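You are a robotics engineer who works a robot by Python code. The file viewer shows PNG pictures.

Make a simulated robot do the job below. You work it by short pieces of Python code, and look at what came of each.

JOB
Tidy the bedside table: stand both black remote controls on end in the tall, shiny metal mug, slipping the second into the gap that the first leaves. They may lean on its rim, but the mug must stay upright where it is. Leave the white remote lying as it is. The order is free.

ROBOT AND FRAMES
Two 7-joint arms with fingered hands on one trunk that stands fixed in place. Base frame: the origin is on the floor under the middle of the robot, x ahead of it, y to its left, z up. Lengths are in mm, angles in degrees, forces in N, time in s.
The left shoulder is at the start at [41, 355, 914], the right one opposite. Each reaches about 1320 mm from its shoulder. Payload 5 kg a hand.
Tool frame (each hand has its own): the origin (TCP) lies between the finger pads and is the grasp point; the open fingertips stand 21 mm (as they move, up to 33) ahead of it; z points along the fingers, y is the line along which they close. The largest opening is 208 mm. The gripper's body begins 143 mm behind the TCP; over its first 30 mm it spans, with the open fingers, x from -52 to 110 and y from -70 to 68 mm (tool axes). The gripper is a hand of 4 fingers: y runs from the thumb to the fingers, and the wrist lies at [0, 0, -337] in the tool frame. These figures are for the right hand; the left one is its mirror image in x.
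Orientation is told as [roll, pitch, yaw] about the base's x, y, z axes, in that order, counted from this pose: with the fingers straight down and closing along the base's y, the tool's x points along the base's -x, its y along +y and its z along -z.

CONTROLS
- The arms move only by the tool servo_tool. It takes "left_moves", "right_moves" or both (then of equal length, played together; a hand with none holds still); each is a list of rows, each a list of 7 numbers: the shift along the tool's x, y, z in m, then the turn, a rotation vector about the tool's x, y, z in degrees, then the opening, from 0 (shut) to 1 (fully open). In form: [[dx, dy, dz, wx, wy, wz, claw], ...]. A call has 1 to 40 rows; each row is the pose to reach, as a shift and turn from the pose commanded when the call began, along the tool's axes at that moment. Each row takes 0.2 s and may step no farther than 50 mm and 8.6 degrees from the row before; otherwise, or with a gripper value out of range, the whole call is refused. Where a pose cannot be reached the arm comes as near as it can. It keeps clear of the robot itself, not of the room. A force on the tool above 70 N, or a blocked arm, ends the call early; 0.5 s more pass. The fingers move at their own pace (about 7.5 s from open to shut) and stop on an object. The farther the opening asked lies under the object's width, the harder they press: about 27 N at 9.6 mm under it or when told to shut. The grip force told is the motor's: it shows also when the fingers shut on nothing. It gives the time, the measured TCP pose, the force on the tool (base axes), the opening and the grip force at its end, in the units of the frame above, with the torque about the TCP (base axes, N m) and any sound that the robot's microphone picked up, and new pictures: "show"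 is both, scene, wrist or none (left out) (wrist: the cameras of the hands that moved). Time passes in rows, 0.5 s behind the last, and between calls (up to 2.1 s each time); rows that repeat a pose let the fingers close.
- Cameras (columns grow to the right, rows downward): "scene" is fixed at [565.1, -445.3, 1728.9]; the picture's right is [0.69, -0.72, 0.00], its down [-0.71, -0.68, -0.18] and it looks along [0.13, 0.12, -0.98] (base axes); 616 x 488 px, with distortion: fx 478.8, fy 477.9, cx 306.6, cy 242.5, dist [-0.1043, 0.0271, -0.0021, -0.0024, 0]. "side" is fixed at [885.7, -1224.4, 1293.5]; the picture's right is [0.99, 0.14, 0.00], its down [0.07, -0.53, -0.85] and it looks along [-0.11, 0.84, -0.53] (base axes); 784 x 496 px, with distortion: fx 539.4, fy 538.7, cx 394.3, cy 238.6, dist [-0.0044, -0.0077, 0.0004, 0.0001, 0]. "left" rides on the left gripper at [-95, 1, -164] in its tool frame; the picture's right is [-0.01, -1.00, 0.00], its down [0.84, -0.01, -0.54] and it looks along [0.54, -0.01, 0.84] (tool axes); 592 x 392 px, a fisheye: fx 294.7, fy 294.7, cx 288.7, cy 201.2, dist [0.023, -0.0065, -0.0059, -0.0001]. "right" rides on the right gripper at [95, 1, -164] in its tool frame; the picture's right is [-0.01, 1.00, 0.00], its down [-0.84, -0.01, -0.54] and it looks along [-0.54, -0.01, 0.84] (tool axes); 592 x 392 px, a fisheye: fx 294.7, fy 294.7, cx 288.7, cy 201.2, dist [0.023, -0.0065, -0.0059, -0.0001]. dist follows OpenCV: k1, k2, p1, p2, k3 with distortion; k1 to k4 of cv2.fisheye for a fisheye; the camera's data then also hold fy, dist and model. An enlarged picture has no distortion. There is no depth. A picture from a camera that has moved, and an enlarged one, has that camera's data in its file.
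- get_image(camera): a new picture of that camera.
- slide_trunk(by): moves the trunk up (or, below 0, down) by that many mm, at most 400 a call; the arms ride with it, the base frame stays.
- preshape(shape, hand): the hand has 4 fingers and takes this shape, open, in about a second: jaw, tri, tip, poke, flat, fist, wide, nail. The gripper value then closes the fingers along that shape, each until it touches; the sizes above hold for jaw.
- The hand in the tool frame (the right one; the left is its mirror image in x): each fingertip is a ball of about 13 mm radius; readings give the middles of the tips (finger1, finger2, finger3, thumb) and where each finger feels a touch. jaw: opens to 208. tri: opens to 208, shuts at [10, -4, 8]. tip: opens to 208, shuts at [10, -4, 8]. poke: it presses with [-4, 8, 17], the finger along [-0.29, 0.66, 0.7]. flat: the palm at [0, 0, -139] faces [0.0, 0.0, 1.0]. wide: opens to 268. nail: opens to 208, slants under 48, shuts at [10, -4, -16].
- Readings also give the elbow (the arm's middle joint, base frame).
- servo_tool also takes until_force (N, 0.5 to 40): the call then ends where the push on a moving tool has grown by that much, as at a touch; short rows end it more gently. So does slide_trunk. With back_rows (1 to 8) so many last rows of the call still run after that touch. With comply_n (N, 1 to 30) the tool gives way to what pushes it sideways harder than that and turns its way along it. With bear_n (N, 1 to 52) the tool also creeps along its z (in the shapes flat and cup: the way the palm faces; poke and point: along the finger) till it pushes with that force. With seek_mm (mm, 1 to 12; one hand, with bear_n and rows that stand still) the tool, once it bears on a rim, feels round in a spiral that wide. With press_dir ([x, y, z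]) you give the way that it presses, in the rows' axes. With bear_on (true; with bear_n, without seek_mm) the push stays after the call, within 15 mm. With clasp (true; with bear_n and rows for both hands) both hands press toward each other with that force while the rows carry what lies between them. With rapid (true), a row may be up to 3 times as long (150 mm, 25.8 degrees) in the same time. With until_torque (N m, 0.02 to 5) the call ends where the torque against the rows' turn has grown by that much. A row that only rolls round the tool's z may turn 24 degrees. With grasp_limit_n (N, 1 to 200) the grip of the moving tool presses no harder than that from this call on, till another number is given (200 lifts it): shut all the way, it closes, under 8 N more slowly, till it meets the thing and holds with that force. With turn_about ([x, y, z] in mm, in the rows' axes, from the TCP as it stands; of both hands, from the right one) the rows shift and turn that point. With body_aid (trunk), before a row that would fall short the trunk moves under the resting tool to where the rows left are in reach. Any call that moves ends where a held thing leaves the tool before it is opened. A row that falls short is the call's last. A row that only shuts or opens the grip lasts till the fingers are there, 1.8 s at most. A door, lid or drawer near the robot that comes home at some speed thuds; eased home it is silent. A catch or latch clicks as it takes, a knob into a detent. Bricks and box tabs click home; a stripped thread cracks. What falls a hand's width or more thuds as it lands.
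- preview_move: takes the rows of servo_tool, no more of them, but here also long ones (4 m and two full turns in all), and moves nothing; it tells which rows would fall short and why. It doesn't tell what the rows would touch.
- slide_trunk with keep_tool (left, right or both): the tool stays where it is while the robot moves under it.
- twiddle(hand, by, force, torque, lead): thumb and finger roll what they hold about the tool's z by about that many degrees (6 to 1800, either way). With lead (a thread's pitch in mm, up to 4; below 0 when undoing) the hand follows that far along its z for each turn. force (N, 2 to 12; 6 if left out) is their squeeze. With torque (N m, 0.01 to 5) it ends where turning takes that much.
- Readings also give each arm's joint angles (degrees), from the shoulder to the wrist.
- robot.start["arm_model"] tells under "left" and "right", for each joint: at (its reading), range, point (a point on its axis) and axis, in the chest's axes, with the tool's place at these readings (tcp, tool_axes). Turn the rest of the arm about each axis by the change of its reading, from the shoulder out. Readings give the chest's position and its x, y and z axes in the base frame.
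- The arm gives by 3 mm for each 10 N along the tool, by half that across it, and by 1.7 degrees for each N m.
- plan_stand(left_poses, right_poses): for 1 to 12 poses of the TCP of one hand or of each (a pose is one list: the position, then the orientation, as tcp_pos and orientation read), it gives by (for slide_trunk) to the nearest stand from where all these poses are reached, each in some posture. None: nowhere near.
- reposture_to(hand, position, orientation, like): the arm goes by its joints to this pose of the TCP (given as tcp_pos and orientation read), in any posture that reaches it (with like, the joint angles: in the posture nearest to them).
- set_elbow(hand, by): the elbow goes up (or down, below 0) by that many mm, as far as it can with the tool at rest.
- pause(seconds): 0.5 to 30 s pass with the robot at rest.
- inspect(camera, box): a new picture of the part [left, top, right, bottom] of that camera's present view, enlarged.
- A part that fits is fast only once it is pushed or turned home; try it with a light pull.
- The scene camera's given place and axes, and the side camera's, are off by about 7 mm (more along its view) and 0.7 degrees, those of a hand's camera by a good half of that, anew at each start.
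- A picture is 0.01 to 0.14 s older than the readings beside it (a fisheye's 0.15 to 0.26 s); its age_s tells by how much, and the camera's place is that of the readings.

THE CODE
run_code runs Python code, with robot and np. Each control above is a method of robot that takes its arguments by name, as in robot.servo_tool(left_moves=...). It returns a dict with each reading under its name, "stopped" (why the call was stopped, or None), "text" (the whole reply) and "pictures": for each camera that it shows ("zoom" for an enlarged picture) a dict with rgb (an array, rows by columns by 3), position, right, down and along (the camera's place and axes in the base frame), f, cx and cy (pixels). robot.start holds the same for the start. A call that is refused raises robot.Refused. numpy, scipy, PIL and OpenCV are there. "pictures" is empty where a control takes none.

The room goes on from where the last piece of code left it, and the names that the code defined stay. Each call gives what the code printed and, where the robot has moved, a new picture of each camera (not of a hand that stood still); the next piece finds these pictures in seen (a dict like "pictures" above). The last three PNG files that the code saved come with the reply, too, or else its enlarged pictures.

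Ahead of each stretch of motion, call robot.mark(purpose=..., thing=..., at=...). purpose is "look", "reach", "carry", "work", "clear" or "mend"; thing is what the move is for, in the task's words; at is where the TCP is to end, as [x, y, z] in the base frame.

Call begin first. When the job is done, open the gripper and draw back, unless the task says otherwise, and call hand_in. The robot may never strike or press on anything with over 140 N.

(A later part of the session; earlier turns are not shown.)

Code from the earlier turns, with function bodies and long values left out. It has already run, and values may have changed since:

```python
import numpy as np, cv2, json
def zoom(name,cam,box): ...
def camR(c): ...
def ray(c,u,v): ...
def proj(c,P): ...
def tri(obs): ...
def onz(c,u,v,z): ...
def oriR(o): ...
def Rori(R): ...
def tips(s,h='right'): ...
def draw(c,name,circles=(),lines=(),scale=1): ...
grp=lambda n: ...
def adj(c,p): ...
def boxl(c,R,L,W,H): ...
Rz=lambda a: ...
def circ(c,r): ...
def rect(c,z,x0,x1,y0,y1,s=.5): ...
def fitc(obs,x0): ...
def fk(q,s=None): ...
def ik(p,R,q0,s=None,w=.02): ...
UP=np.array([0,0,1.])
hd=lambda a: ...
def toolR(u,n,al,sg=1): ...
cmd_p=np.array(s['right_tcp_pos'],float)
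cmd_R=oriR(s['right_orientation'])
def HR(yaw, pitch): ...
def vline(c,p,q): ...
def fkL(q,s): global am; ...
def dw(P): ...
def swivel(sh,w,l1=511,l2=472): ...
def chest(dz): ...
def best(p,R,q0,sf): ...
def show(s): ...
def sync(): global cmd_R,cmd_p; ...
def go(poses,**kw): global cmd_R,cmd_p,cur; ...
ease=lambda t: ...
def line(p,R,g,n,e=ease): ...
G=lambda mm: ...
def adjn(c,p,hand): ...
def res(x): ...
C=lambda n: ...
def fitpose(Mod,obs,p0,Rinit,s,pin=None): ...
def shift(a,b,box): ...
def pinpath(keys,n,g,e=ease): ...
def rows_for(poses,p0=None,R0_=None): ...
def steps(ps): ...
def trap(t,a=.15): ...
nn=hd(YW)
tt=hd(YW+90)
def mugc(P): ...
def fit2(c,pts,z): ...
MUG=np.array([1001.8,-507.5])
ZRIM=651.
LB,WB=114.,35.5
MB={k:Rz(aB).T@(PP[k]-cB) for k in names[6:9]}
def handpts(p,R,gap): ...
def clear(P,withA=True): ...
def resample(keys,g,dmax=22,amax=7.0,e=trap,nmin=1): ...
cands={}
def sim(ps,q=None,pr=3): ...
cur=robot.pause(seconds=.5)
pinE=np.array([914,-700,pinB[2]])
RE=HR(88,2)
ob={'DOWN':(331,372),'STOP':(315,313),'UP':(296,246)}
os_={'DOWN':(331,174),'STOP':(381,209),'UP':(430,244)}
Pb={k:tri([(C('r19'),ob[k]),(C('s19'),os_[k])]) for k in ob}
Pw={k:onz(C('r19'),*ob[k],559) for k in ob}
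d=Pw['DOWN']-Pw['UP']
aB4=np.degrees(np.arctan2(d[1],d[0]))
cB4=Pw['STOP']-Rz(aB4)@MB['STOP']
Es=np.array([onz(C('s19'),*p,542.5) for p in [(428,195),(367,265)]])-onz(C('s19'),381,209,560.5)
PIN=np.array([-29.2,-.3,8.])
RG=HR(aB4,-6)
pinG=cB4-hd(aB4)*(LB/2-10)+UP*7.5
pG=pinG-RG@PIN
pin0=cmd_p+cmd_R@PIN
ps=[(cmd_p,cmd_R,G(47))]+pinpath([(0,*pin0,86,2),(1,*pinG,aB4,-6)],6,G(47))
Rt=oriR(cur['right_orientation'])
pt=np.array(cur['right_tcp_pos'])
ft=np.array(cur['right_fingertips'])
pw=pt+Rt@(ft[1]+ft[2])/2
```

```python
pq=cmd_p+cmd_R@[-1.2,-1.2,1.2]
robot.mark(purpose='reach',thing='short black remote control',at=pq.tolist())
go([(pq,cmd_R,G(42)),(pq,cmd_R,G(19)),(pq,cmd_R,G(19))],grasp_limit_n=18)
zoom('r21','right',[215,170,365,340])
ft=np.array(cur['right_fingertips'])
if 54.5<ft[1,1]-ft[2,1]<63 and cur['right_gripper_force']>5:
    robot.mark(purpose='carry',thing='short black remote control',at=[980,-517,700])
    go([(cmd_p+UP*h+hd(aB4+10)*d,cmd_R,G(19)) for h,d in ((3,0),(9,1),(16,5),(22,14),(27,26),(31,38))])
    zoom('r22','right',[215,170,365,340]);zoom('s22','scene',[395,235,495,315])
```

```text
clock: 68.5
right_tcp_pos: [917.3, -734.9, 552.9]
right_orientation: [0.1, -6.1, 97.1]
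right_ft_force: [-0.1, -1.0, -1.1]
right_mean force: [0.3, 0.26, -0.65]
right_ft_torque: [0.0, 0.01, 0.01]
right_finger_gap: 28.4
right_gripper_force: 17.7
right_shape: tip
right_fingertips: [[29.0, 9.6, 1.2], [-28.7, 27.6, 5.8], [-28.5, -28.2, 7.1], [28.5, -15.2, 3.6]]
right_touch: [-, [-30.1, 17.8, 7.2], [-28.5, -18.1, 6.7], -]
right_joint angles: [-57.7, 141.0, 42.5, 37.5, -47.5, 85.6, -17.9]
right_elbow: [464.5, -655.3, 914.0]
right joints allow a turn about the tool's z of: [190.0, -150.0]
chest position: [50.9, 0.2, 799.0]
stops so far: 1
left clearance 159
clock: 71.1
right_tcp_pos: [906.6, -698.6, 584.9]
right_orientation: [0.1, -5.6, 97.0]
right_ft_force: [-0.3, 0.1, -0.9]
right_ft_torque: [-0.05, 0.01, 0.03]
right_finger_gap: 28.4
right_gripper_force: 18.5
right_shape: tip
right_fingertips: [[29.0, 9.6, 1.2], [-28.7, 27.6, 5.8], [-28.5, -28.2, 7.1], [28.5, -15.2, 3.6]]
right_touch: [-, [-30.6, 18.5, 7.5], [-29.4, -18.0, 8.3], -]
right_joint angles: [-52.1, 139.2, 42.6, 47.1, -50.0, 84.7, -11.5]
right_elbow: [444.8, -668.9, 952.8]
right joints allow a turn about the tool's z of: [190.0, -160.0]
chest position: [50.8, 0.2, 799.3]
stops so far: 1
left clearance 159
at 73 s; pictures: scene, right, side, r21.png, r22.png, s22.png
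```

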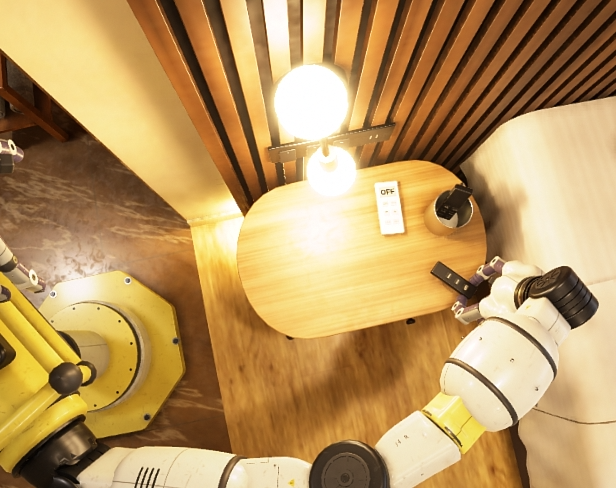

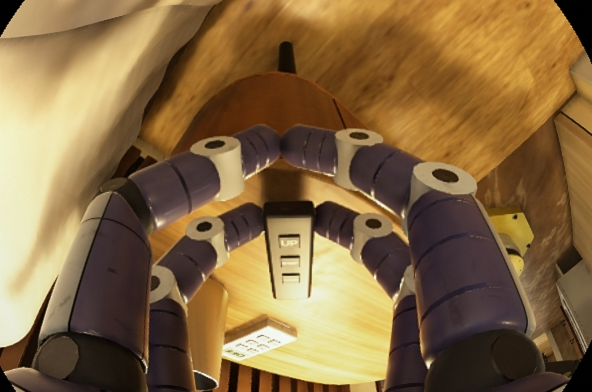

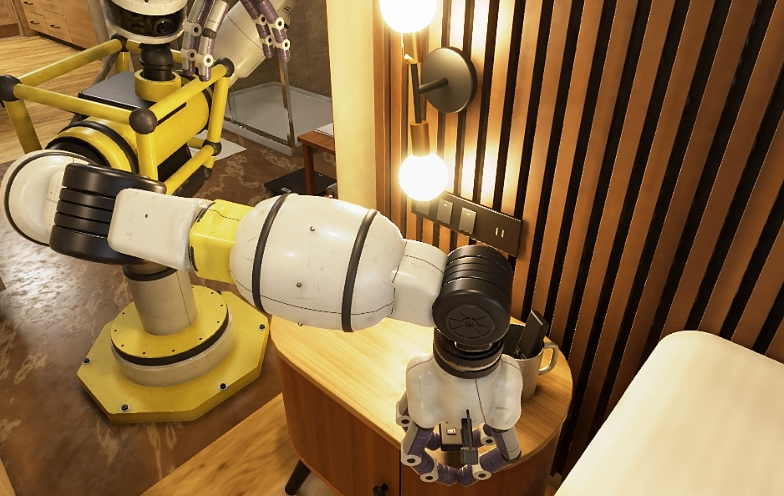

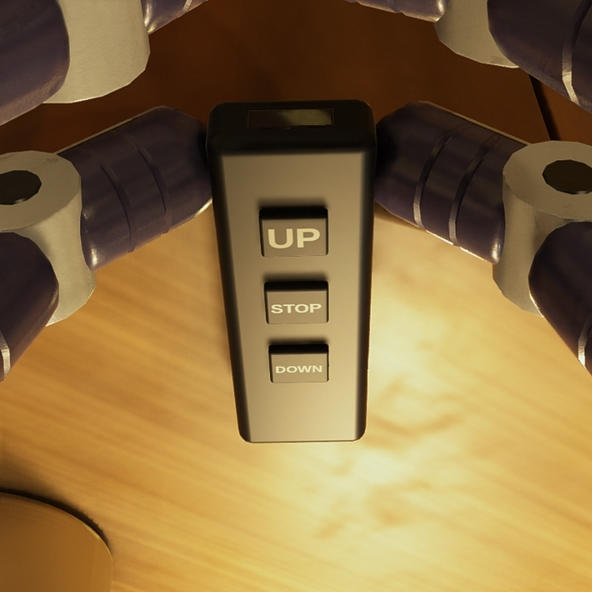

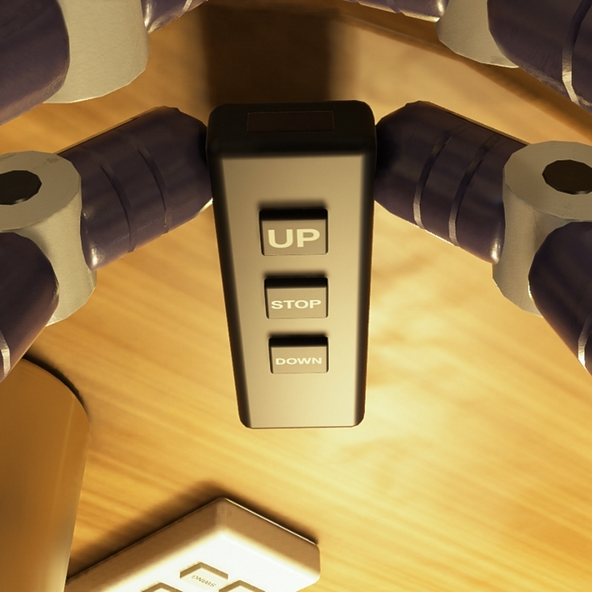

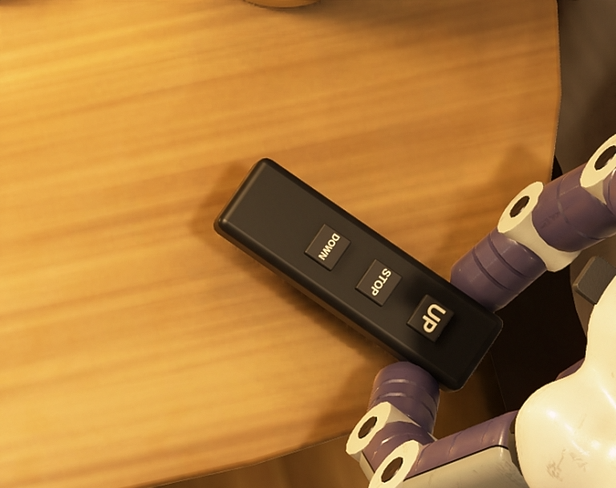

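```python
zoom('r23','right',[215,170,365,340]);print(shift('r22','r23',(235,200,360,425)),shift('r22','r23',(215,95,370,160)))
PIN=np.array([-28.6,-.3,6.5]);pin0=cmd_p+cmd_R@PIN;print(pin0)
pe=np.r_[MUG,0]+nn*22+UP*782
keys=[(0,*pin0,97.4,-6),(.25,893,-635,670,118,8),(.5,893,-590,740,150,28),(.75,925,-548,778,185,56),(1,*pe,205,84)]
psB=resample(keys,G(19),22,7);print(len(psB),steps(psB))
Rrel=HR(0,-6).T
def Bpts(p,R): return np.array([p+R@(PIN+Rrel@[x,y,z]) for x in np.linspace(-10,104,12) for y in (-18,0,18) for z in (-8,10)])
print([(clear(handpts(p,R,30))[0].item(),round(clear(Bpts(p,R))[0].item()+14)) for p,R,_ in psB])
Rg=HR(205,84);down=[(psB[-1][0]-UP*h,Rg,G(19)) for h in (20,40,60,80,100,118)]
print(robot.preview_move(right_moves=rows_for(psB+down))['text']);Q=sim(psB+down)
```

```text
(0, 0, 0.9997386336326599) (0, 0, 0.9989060163497925)
[ 903.81 -669.53  579.56]
30 (np.float64(18.006121391090648), np.float64(6.277439794791578))
[(100.8, 64), (97.5, 65), (92.3, 68), (85.9, 72), (79.4, 78), (74.5, 84), (71.1, 89), (69.9, 92), (71.5, 93), (75.1, 94), (79.1, 96), (83.1, 98), (86.8, 101), (91.1, 104), (95.6, 107), (99.7, 109), (103.5, 109), (107.0, 108), (110.1, 105), (112.7, 100), (114.6, 92), (115.1, 81), (114.9, 67), (114.7, 52), (114.6, 37), (114.8, 26), (115.2, 26), (115.4, 26), (115.7, 26), (115.7, 27)]
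right hand would fall short: row 35, 36 (row 35: joint 1, 5 at its end (1 is at the shoulder); short by 12.0 mm and 1.0 degrees; another posture of the arm reaches the last pose; with body_aid the robot looks for a place from which the rows are in reach)
right fingertips at the last pose, as now bent (base frame): [[987.0, -526.0, 722.0], [994.0, -543.0, 664.0], [971.0, -492.0, 664.0], [978.0, -503.0, 722.0]]
0 [-52. 140.  43.  46. -50.  85. -12.] 0 [ 445. -667.  949.] [ 912. -732.  921.]
3 [-49. 140.  42.  50. -53.  85. -14.] 0 [ 438. -662.  973.] [ 908. -701.  953.]
6 [-43. 141.  41.  58. -59.  84. -18.] 0 [ 421. -656. 1014.] [ 892. -639. 1001.]
9 [-37. 141.  40.  67. -66.  80. -22.] 0 [ 396. -657. 1049.] [ 862. -580. 1035.]
12 [-31. 139.  40.  79. -74.  74. -27.] 0 [ 360. -673. 1072.] [ 812. -537. 1055.]
15 [-25. 134.  40.  91. -84.  66. -32.] 0 [ 315. -706. 1075.] [ 747. -518. 1054.]
18 [-22. 127.  41. 100. -93.  55. -38.] 0 [ 273. -750. 1048.] [ 692. -533. 1036.]
21 [ -23.  118.   42.  105. -102.   40.  -46.] 0 [ 239. -794.  995.] [ 656. -573.  992.]
24 [ -27.  111.   42.  106. -109.   20.  -52.] 0 [ 222. -821.  939.] [ 650. -623.  923.]
27 [ -39.  109.   49.  102. -116.    3.  -53.] 0 [ 232. -829.  898.] [ 669. -656.  860.]
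30 [ -51.  107.   60.  102. -120.    2.  -53.] 0 [ 237. -834.  861.] [ 675. -661.  827.]
33 [ -64.  106.   70.  101. -129.   -0.  -48.] 6 [ 241. -836.  826.] [ 678. -666.  772.]
j5 -130.0 -50.0 travel 571.0 elbow xmin 222.0
at 76 s; pictures: scene, side, r23.png
```

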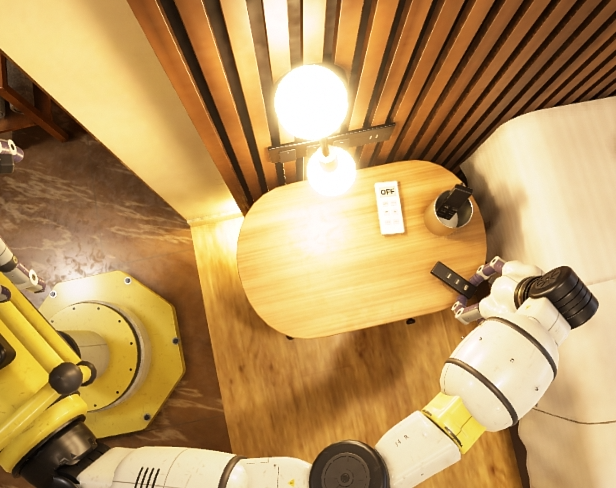

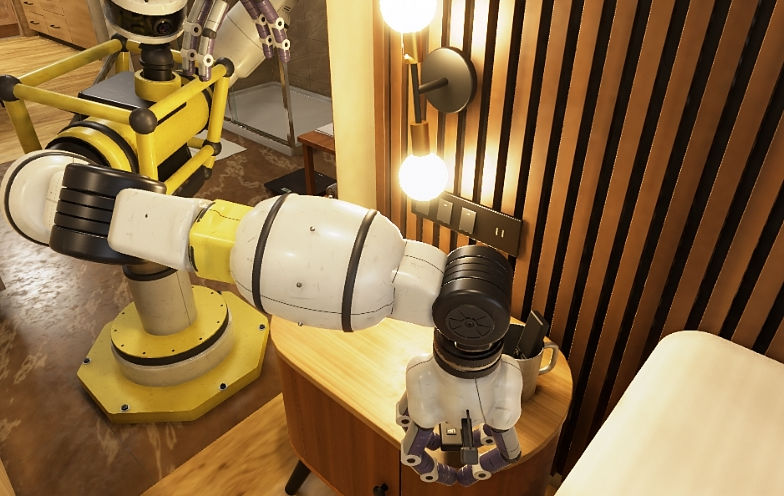

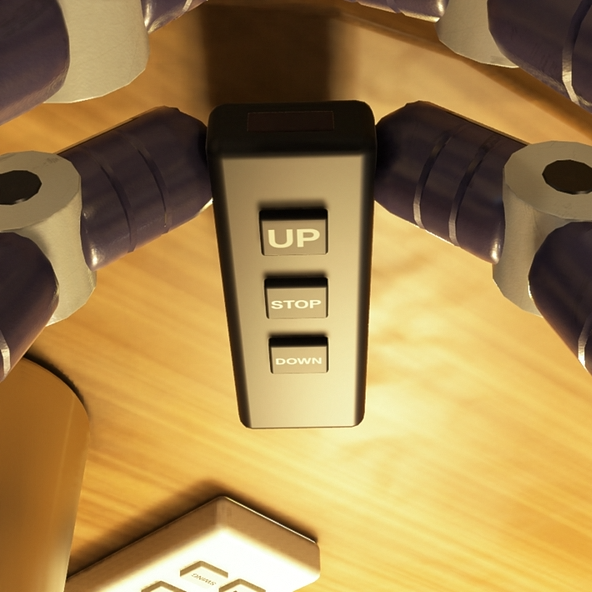

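```python
for nm,mid in {'g':[(.25,897,-638,670,124,7),(.5,903,-595,740,165,26),(.75,935,-555,778,202,55)],
               'h':[(.25,897,-638,670,126,6),(.5,903,-597,740,170,24),(.75,935,-558,778,206,54)],
               'i':[(.25,897,-638,670,122,7),(.5,903,-593,740,160,27),(.75,935,-552,778,196,56)]}.items():
    keys=[(0,*pin0,97.4,-6)]+mid+[(1,*pe,205,84)]
    ps=resample(keys,G(19),22,7);cands[nm]=ps;print(nm,len(ps),steps(ps),min(clear(Bpts(p,R))[0].item()+14 for p,R,_ in ps))
    print(robot.preview_move(right_moves=rows_for(ps+down))['text'].split('\n')[0]);Q=sim(ps+down,pr=0);print(Q[-14::2].round())
```

```text
g 31 (np.float64(16.734725348145712), np.float64(6.4296625008428565)) 25.6
every row is in reach
j5 -84.0 -50.0 travel 414.0 elbow xmin 229.0
[[-34. 112.  54.  96. -76.  38. -87.]
 [-37. 109.  55. 100. -79.  23. -88.]
 [-41. 108.  54. 101. -82.   9. -88.]
 [-39. 109.  48. 101. -84.  -0. -85.]
 [-37. 111.  41. 102. -78.  -5. -90.]
 [-39. 111.  40. 102. -77.  -9. -92.]
 [-43. 112.  39. 101. -78. -13. -93.]]
h 32 (np.float64(16.24756350099737), np.float64(6.397185788552486)) 25.7
every row is in reach
j5 -80.0 -50.0 travel 420.0 elbow xmin 230.0
[[-37. 112.  58.  94. -70.  39. -96.]
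 [-40. 108.  58.  98. -73.  24. -95.]
 [-43. 107.  56. 101. -77.  10. -93.]
 [-40. 109.  48. 101. -79.  -0. -90.]
 [-38. 110.  43. 102. -77.  -4. -92.]
 [-41. 110.  42. 102. -77.  -8. -93.]
 [-44. 111.  41. 101. -78. -12. -94.]]
i 31 (np.float64(16.82400975321038), np.float64(6.220800410961252)) 25.7
every row is in reach
j5 -87.0 -50.0 travel 407.0 elbow xmin 228.0
[[-30. 113.  49. 100. -86.  35. -73.]
 [-34. 110.  50. 101. -86.  21. -79.]
 [-39. 108.  52. 101. -85.   8. -84.]
 [-39. 109.  48. 101. -86.  -0. -83.]
 [-36. 111.  41. 102. -79.  -5. -89.]
 [-39. 111.  39. 102. -78.  -9. -91.]
 [-42. 112.  38. 101. -78. -13. -92.]]
at 80 s; pictures: scene, side
```

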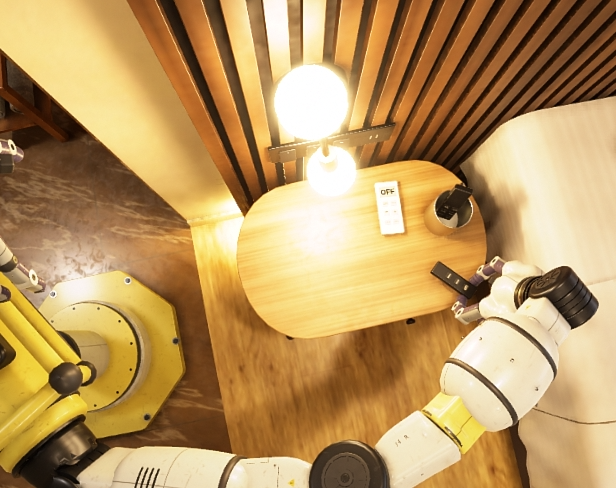

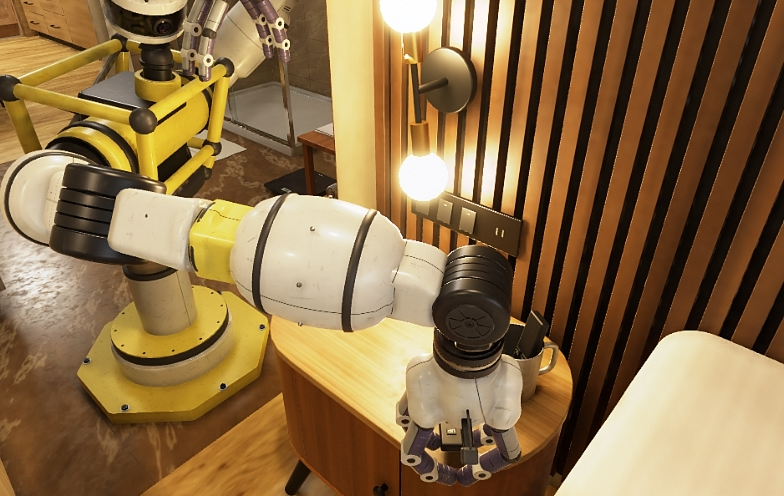

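```python
ps=cands['g']
robot.mark(purpose='carry',thing='short black remote control',at=ps[-1][0].tolist())
go(ps)
zoom('r24','right',[200,180,380,390]);zoom('d24','side',[420,220,620,410]);zoom('s24','scene',[390,150,530,270]);s24=cur
```

```text
clock: 87.8
right_tcp_pos: [978.0, -519.6, 811.6]
right_orientation: [-0.5, 83.9, -155.4]
right_ft_force: [-0.9, 0.1, -0.6]
right_ft_torque: [-0.01, 0.02, 0.0]
right_finger_gap: 28.4
right_gripper_force: 18.4
right_shape: tip
right_fingertips: [[29.0, 9.6, 1.2], [-28.7, 27.6, 5.8], [-28.5, -28.2, 7.1], [28.5, -15.2, 3.6]]
right_touch: [-, [-29.0, 17.6, 6.9], [-29.1, -18.1, 6.9], -]
right_joint angles: [-49.1, 107.0, 60.3, 101.2, -96.2, 3.3, -75.9]
right_elbow: [236.4, -832.4, 865.1]
right joints allow a turn about the tool's z of: [250.0, -160.0]
chest position: [50.9, 0.2, 799.0]
stops so far: 1
left clearance 159
at 90 s; pictures: scene, right, side, r24.png, d24.png, s24.png
```

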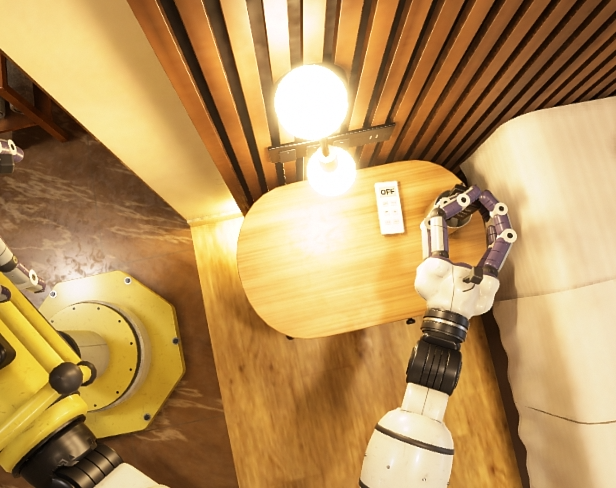

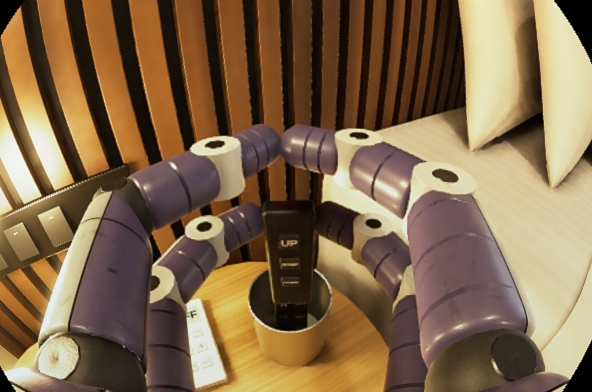

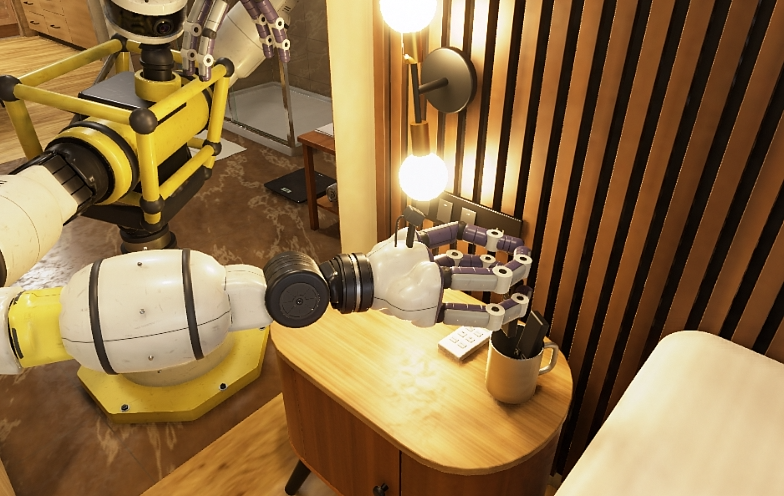

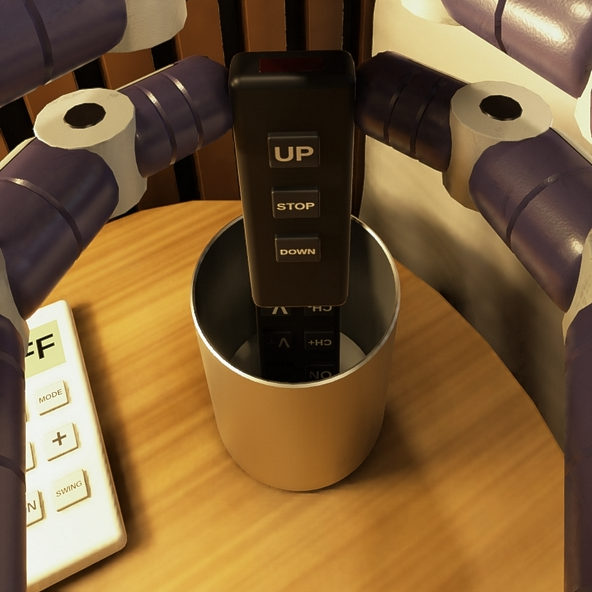

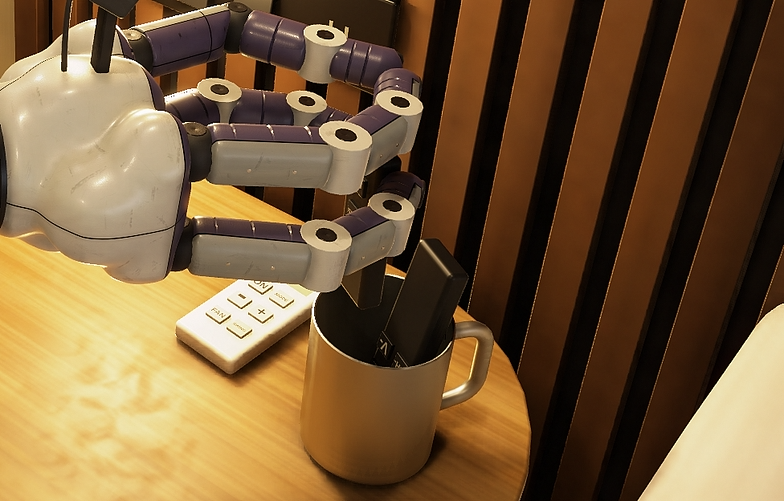

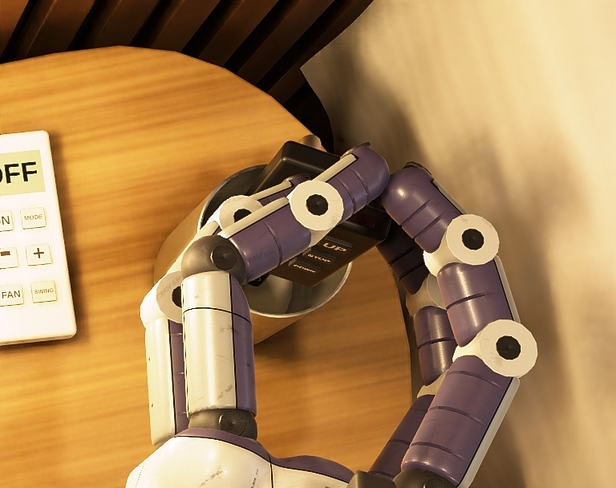

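```python
ob={'DOWN':(297,252),'STOP':(295,206),'UP':(294,154)};os_={'DOWN':(304,269),'STOP':(317,258),'UP':(334,247)}
Pb={k:tri([(C('r24'),ob[k]),(C('s24'),os_[k])]) for k in ob};print({k:(mugc(v[0]),v[1]) for k,v in Pb.items()})
Rt=oriR(cur['right_orientation']);pt=np.array(cur['right_tcp_pos']);pw=pt+Rt@PIN;print('pinch',mugc(pw),'track',pt-cmd_p)
Ri=Rt@Rrel
pBm,RBm=fitpose(MB,{'r24':ob},pw+Ri@[46,0,-8.5],Ri,cur,pin=np.array([-46,0,8.8]))
print(mugc([pBm+RBm@[x,y,z] for x in (57,-57) for y in (17.5,-17.5) for z in (0,15)]))
rp=[(192,290),(198,262),(215,235),(240,217),(355,217),(385,246),(398,275),(401,300),(385,350),(345,377),(296,387),(245,376),(205,343)]
for z in (649,651,653):
    f=fit2(C('r24'),rp,z);print(z,f,mugc(np.r_[f[0][:2],z]))
draw(C('d24'),'o1',lines=boxl(pBm+RBm@[0,0,7.5],RBm,LB,WB,15)+[circ(np.r_[MUG,ZRIM],46)],scale=1.6)
draw(C('r24'),'o2',lines=boxl(pBm+RBm@[0,0,7.5],RBm,LB,WB,15)+[circ(np.r_[MUG,ZRIM],46)],scale=1.6)
print(robot.preview_move(right_moves=rows_for(down))['text'])
```

```text
{'DOWN': (array([[ 32.18,   1.31, 719.33]]), [1.1, 1.1]), 'STOP': (array([[ 31.72,   0.81, 742.89]]), [0.7, 0.7]), 'UP': (array([[ 31.68,   1.23, 767.4 ]]), [1.0, 1.0])}
pinch [[ 23.26   0.58 782.47]] track [-0.84 -1.06  0.48]
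rms 0.07 p [ 988.36 -514.38  736.34] u [-0.01 -0.01 -1.  ] pinch in remote [-46.03  -0.     8.77] rel [-0.32  5.43  0.11]
[[ 15.63  18.11 679.36]
 [ 30.62  18.22 679.54]
 [ 15.89 -16.89 679.33]
 [ 30.88 -16.78 679.51]
 [ 14.29  18.   793.35]
 [ 29.28  18.11 793.53]
 [ 14.55 -17.   793.32]
 [ 29.54 -16.89 793.5 ]]
649 (array([1001.08, -506.58,   45.92]), np.float64(0.5)) [[  0.26  -1.14 649.  ]]
651 (array([ 999.93, -507.15,   45.59]), np.float64(0.5)) [[  1.55  -1.1  651.  ]]
653 (array([ 998.78, -507.73,   45.26]), np.float64(0.5)) [[  2.83  -1.07 653.  ]]
right hand would fall short: row 5, 6 (row 5: joint 1, 5 at its end (1 is at the shoulder); short by 12.0 mm and 1.0 degrees; another posture of the arm reaches the last pose; with body_aid the robot looks for a place from which the rows are in reach)
right fingertips at the last pose, as now bent (base frame): [[986.0, -526.0, 722.0], [994.0, -543.0, 664.0], [970.0, -492.0, 664.0], [977.0, -503.0, 722.0]]
at 92 s; pictures: scene, side, o1.png, o2.png
```

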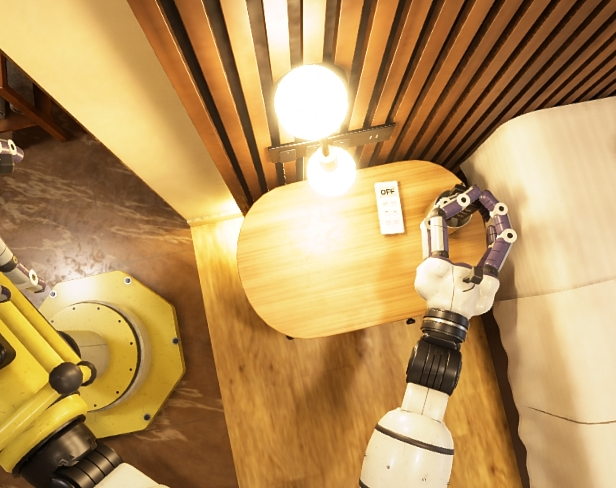

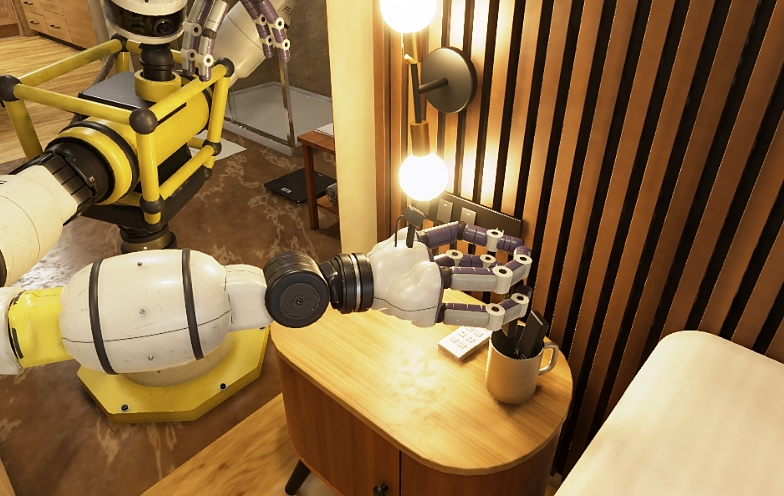

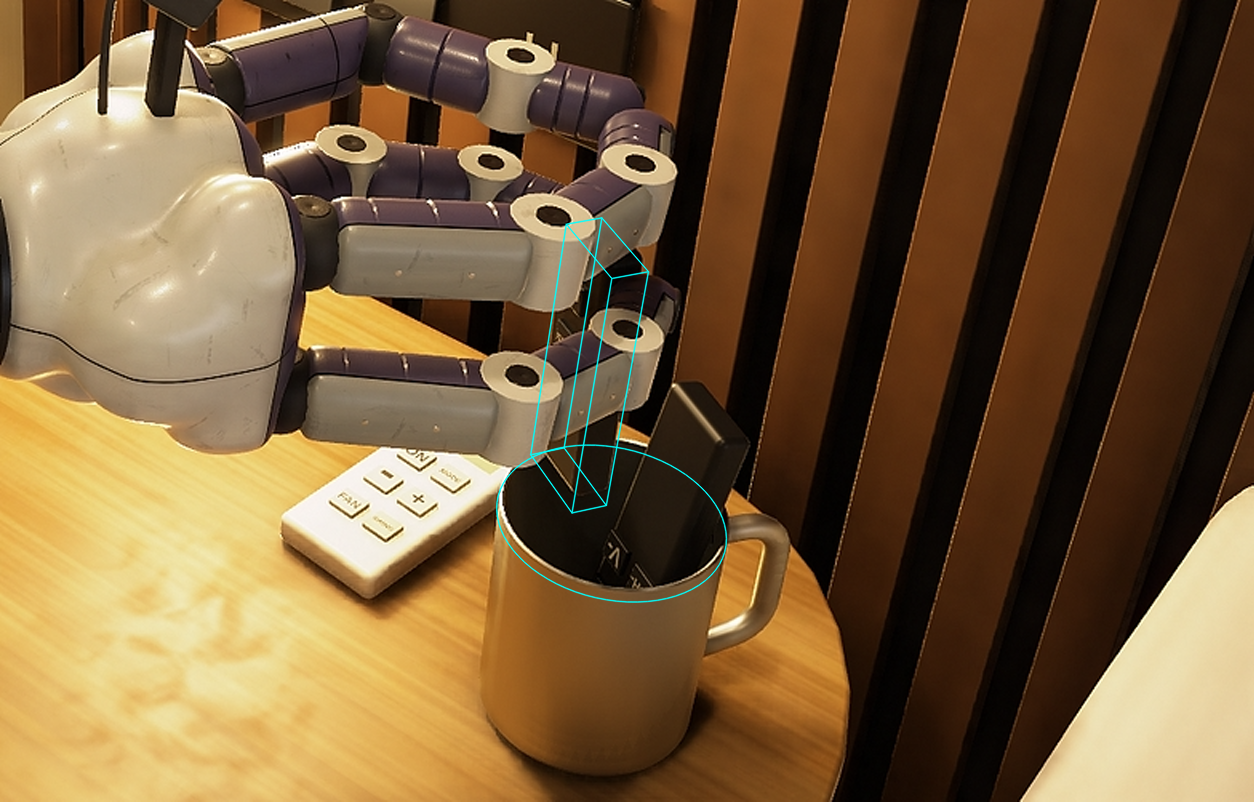

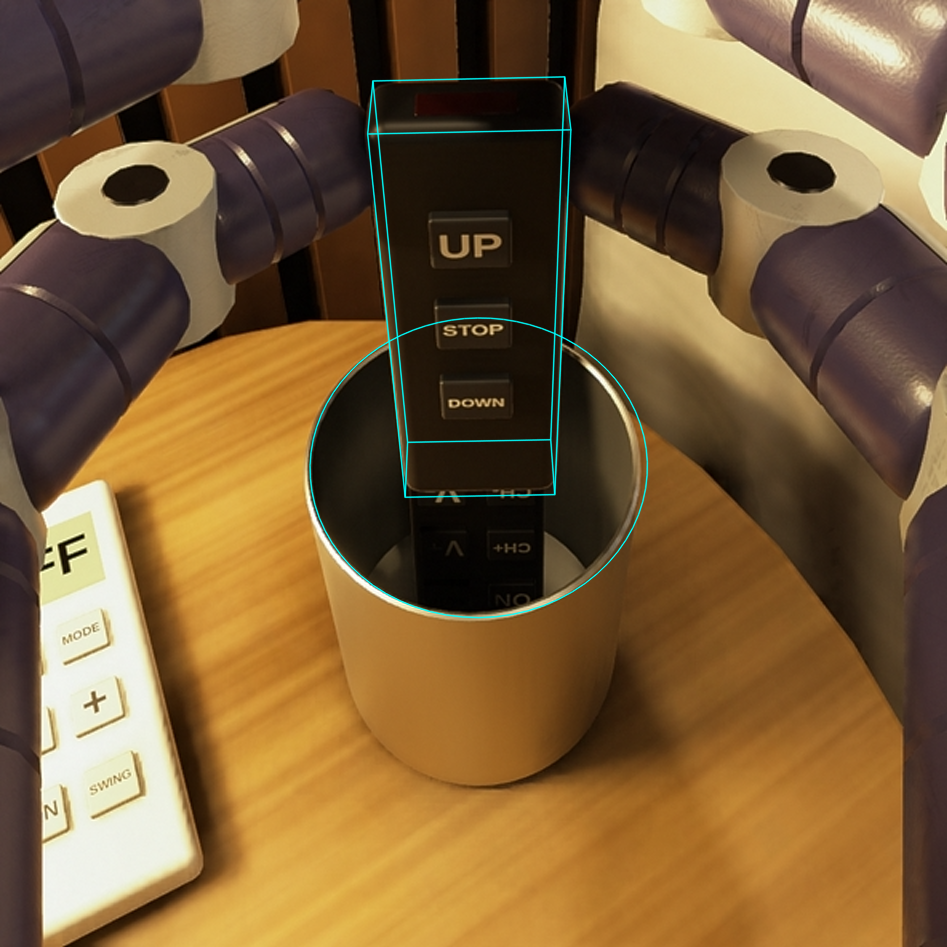

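```python
pin0=cmd_p+cmd_R@PIN;off=pw-pin0
mp=lambda s,z:np.r_[MUG,z]+nn*s-tt*.6-off*.5
for nm,(dy,dp) in {'j':(2,2),'k':(3,3),'l':(4,4),'m':(4,0),'n':(0,4)}.items():
    keys=[(0,*pin0,205,84),(.3,*mp(23,752),205+dy,84+dp),(1,*mp(22,682),205+dy*.5,84.7)]
    ps=pinpath(keys,13,G(19));cands[nm]=ps
    last=[(ps[-1][0]-UP*h,ps[-1][1],G(19)) for h in (4,8,11,13,14.5)]
    print(nm,robot.preview_move(right_moves=rows_for(ps+last))['text'].split('\n')[0]);Q=sim(ps+last,pr=0);print(Q[[2,4,6,12,-1]].round())
```

```text
j every row is in reach
j5 -103.0 -86.0 travel 114.0 elbow xmin 236.0
[[ -43.  108.   50.  101. -100.   -3.  -71.]
 [ -43.  109.   47.  101. -103.   -7.  -69.]
 [ -47.  108.   50.  101.  -99.   -8.  -74.]
 [ -52.  108.   51.  101.  -86.   -9.  -88.]
 [ -53.  109.   51.  101.  -86.  -11.  -89.]]
k every row is in reach
j5 -106.0 -90.0 travel 126.0 elbow xmin 236.0
[[ -40.  109.   46.  101. -104.   -6.  -66.]
 [ -41.  110.   44.  100. -106.  -10.  -65.]
 [ -45.  109.   46.  100. -103.  -11.  -69.]
 [ -50.  109.   49.  100.  -91.  -10.  -83.]
 [ -52.  109.   49.  100.  -90.  -12.  -84.]]
l every row is in reach
j5 -109.0 -93.0 travel 137.0 elbow xmin 236.0
[[ -39.  110.   43.  100. -106.   -8.  -63.]
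 [ -40.  110.   42.   99. -108.  -13.  -62.]
 [ -44.  110.   43.   99. -106.  -14.  -66.]
 [ -49.  109.   47.  100.  -95.  -11.  -79.]
 [ -51.  110.   47.  100.  -93.  -12.  -80.]]
m every row is in reach
j5 -95.0 -7.0 travel 240.0 elbow xmin 236.0
[[ -64.  105.   77.  100.  -68.    7. -108.]
 [ -64.  106.   75.   99.  -36.    7. -141.]
 [ -64.  106.   72.   99.  -13.    5. -164.]
 [ -64.  106.   69.  101.   -8.    1. -170.]
 [ -64.  106.   68.  101.   -8.    0. -170.]]
n right hand would fall short: row 6, 7, 8, 9 (row 6: joint 1, 5 at its end (1 is at the shoulder); short by 13.0 mm and 1.0 degrees; another posture of the arm reaches the last pose; with body_aid the robot looks for a place from which the rows are in reach)
j5 -114.0 -75.0 travel 191.0 elbow xmin 234.0
[[ -64.  105.   76.  102. -112.    3.  -64.]
 [ -53.  106.   59.  102.  -79.   -6.  -95.]
 [ -53.  107.   56.  102.  -76.   -9.  -99.]
 [ -54.  108.   54.  101.  -75.   -9. -100.]
 [ -56.  108.   54.  101.  -76.  -10.  -99.]]
at 97 s; pictures: scene, side
```

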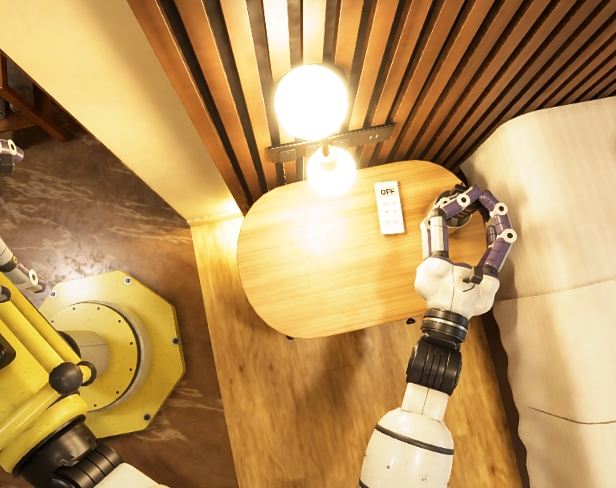

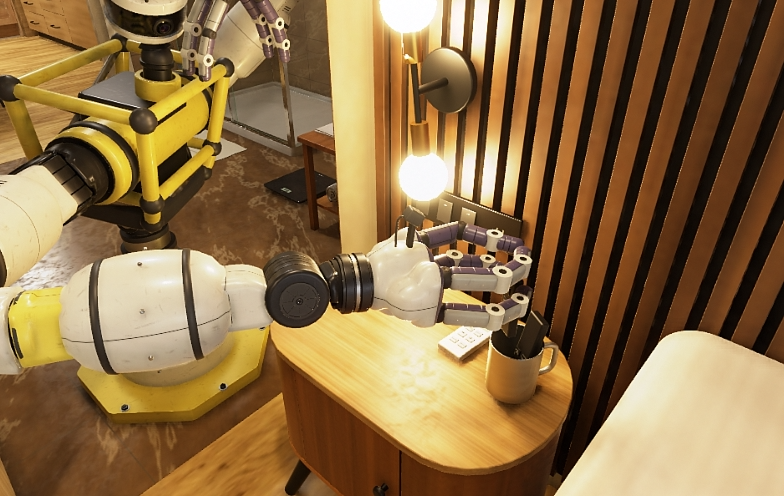

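```python
keys=[(0,*pin0,205,84),(.26,*mp(23,752),208,87),(1,*mp(22,668),206.5,84.7)]
ps=pinpath(keys,24,G(19),lambda t:trap(t,.1))
pv=robot.preview_move(right_moves=rows_for(ps));print(pv['text'])
if 'every row is in reach' in pv['text']:
    robot.mark(purpose='carry',thing='short black remote control',at=ps[-1][0].tolist())
    go(ps,until_force=2.5)
    Rt=oriR(cur['right_orientation']);pt=np.array(cur['right_tcp_pos']);pw=pt+Rt@PIN;print('pinch',mugc(pw))
    zoom('r25','right',[190,170,390,385]);zoom('d25','side',[440,290,590,410])
```

```text
every row is in reach
right fingertips at the last pose, as now bent (base frame): [[986.0, -525.0, 726.0], [994.0, -542.0, 668.0], [969.0, -492.0, 668.0], [977.0, -503.0, 726.0]]
clock: 105.2
right_tcp_pos: [978.8, -519.4, 696.7]
right_orientation: [-3.1, 84.3, -156.5]
right_ft_force: [0.2, 0.6, -1.1]
right_ft_torque: [0.0, -0.01, 0.0]
right_finger_gap: 28.4
right_gripper_force: 18.1
right_shape: tip
right_fingertips: [[29.0, 9.6, 1.2], [-28.7, 27.6, 5.8], [-28.5, -28.2, 7.1], [28.5, -15.2, 3.6]]
right_touch: [-, [-30.3, 18.1, 7.6], [-28.8, -18.3, 7.3], -]
right_joint angles: [-41.1, 113.4, 33.9, 100.0, -86.8, -17.3, -82.5]
right_elbow: [265.0, -816.6, 904.5]
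right joints allow a turn about the tool's z of: [260.0, -90.0]
chest position: [51.2, 0.1, 800.2]
stops so far: 1
left clearance 159
pinch [[ 22.26   0.51 667.6 ]]
at 107 s; pictures: scene, right, side, r25.png, d25.png
```

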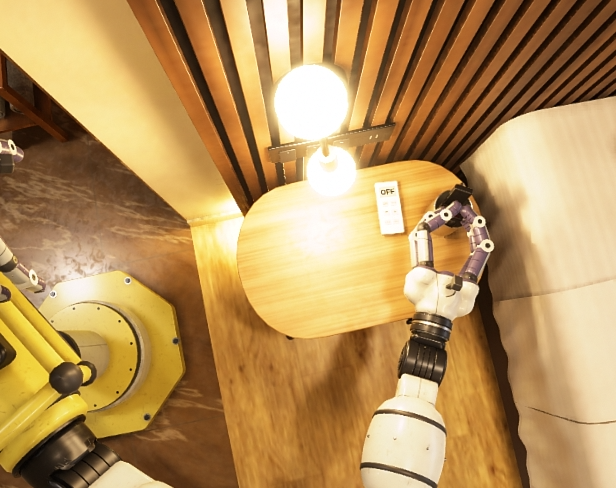

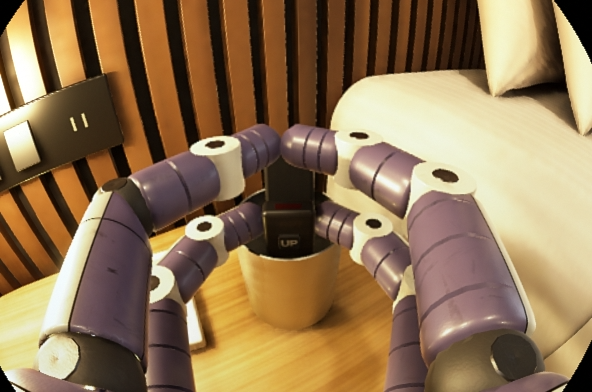

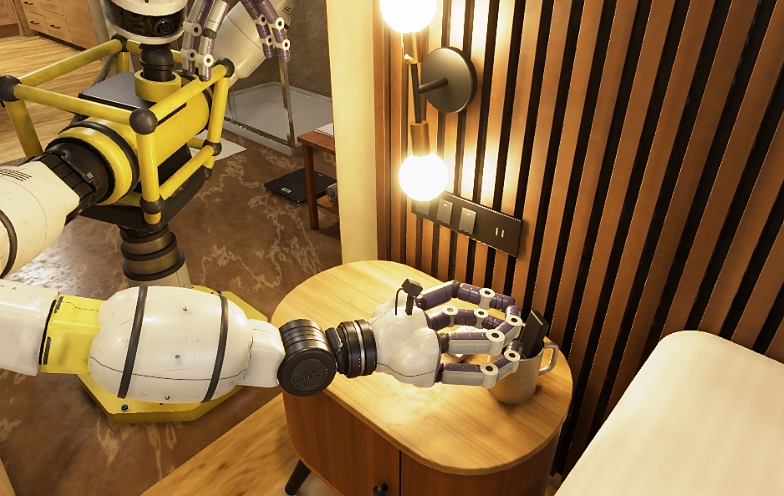

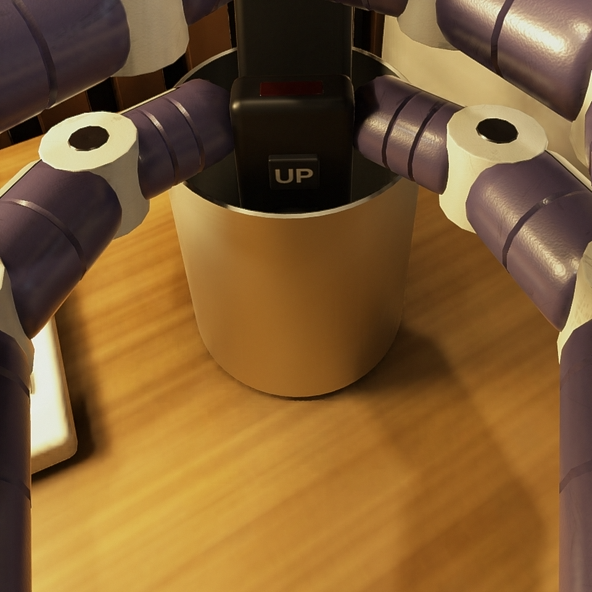

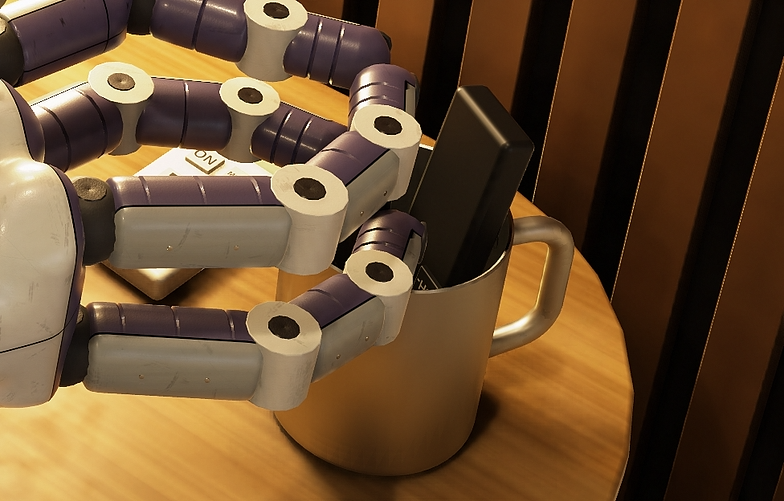

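```python
pin0=cmd_p+cmd_R@PIN
keys=[(0,*pin0,206.5,84.7),(.25,*(pin0+UP*30+nn*6),206,81),(1,905,-548,775,203,58)]
psR=pinpath(keys,12,lambda t:G(46) if t<.25 else G(90))
pv=robot.preview_move(right_moves=rows_for(psR));print(pv['text'],steps(psR));Q=sim(psR,pr=2)
robot.mark(purpose='clear',thing='short black remote control',at=psR[-1][0].tolist())
go([(cmd_p,cmd_R,G(46))])
zoom('r26','right',[190,170,390,385])
ft=np.array(cur['right_fingertips'])
if 'every row is in reach' in pv['text'] and ft[1,1]-ft[2,1]>67 and 'right_touch' not in cur:
    go(psR)
    zoom('d27','side',[440,290,590,410]);zoom('s27','scene',[400,165,500,245])
```

```text
every row is in reach
right fingertips at the last pose, as now bent (base frame): [[932.0, -547.0, 828.0], [916.0, -575.0, 775.0], [894.0, -523.0, 775.0], [925.0, -525.0, 827.0]] (np.float64(17.069284147326798), np.float64(3.9751548329000737))
0 [-41. 113.  34. 100. -86. -17. -84.] 0 [ 265. -815.  906.] [ 678. -667.  731.]
2 [-38. 113.  34. 101. -87. -13. -82.] 0 [ 258. -816.  914.] [ 677. -666.  757.]
4 [-31. 114.  31. 102. -92.  -6. -74.] 0 [ 245. -815.  936.] [ 673. -664.  808.]
6 [ -14.  128.    8.  103. -103.  -11.  -48.] 0 [ 242. -753. 1066.] [ 664. -662.  874.]
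8 [  -8.  145.   -7.  102. -111.  -20.  -27.] 0 [ 246. -652. 1174.] [ 655. -659.  938.]
10 [  -5.  145.   -6.  102. -137.  -18.   -0.] 0 [ 227. -651. 1183.] [ 651. -657.  976.]
j5 -141.0 -86.0 travel 284.0 elbow xmin 224.0
clock: 110.1
right_tcp_pos: [979.7, -517.8, 697.2]
right_orientation: [-2.9, 84.4, -156.4]
right_ft_force: [0.1, -0.9, 0.1]
right_mean force: [-0.21, -0.12, -0.42]
right_ft_torque: [0.03, -0.02, -0.01]
right_finger_gap: 45.9
right_gripper_force: 0.0
right_shape: tip
right_fingertips: [[28.9, 36.5, 8.5], [-28.8, 36.0, 8.1], [-28.9, -36.1, 7.8], [28.5, -35.5, 9.1]]
right_joint angles: [-41.0, 113.4, 33.9, 100.0, -86.8, -17.3, -82.5]
right_elbow: [265.0, -816.6, 904.5]
right joints allow a turn about the tool's z of: [260.0, -90.0]
chest position: [51.1, 0.2, 800.2]
stops so far: 1
left clearance 159
clock: 113.2
right_tcp_pos: [913.1, -546.8, 803.4]
right_orientation: [-0.1, 58.1, -157.2]
right_ft_force: [-0.3, 0.5, 0.6]
right_ft_torque: [-0.01, 0.03, -0.03]
right_finger_gap: 89.5
right_gripper_force: 0.1
right_shape: tip
right_fingertips: [[28.9, 58.8, 9.4], [-29.3, 57.1, 8.0], [-28.8, -57.3, 8.2], [28.7, -57.9, 9.0]]
right_joint angles: [-5.2, 146.6, -7.1, 101.2, -135.6, -19.4, -0.2]
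right_elbow: [226.7, -640.6, 1191.2]
right joints allow a turn about the tool's z of: [170.0, -190.0]
chest position: [50.1, 0.1, 800.2]
stops so far: 1
left clearance 160
at 113 s; pictures: scene, right, side, r26.png, d27.png, s27.png
```

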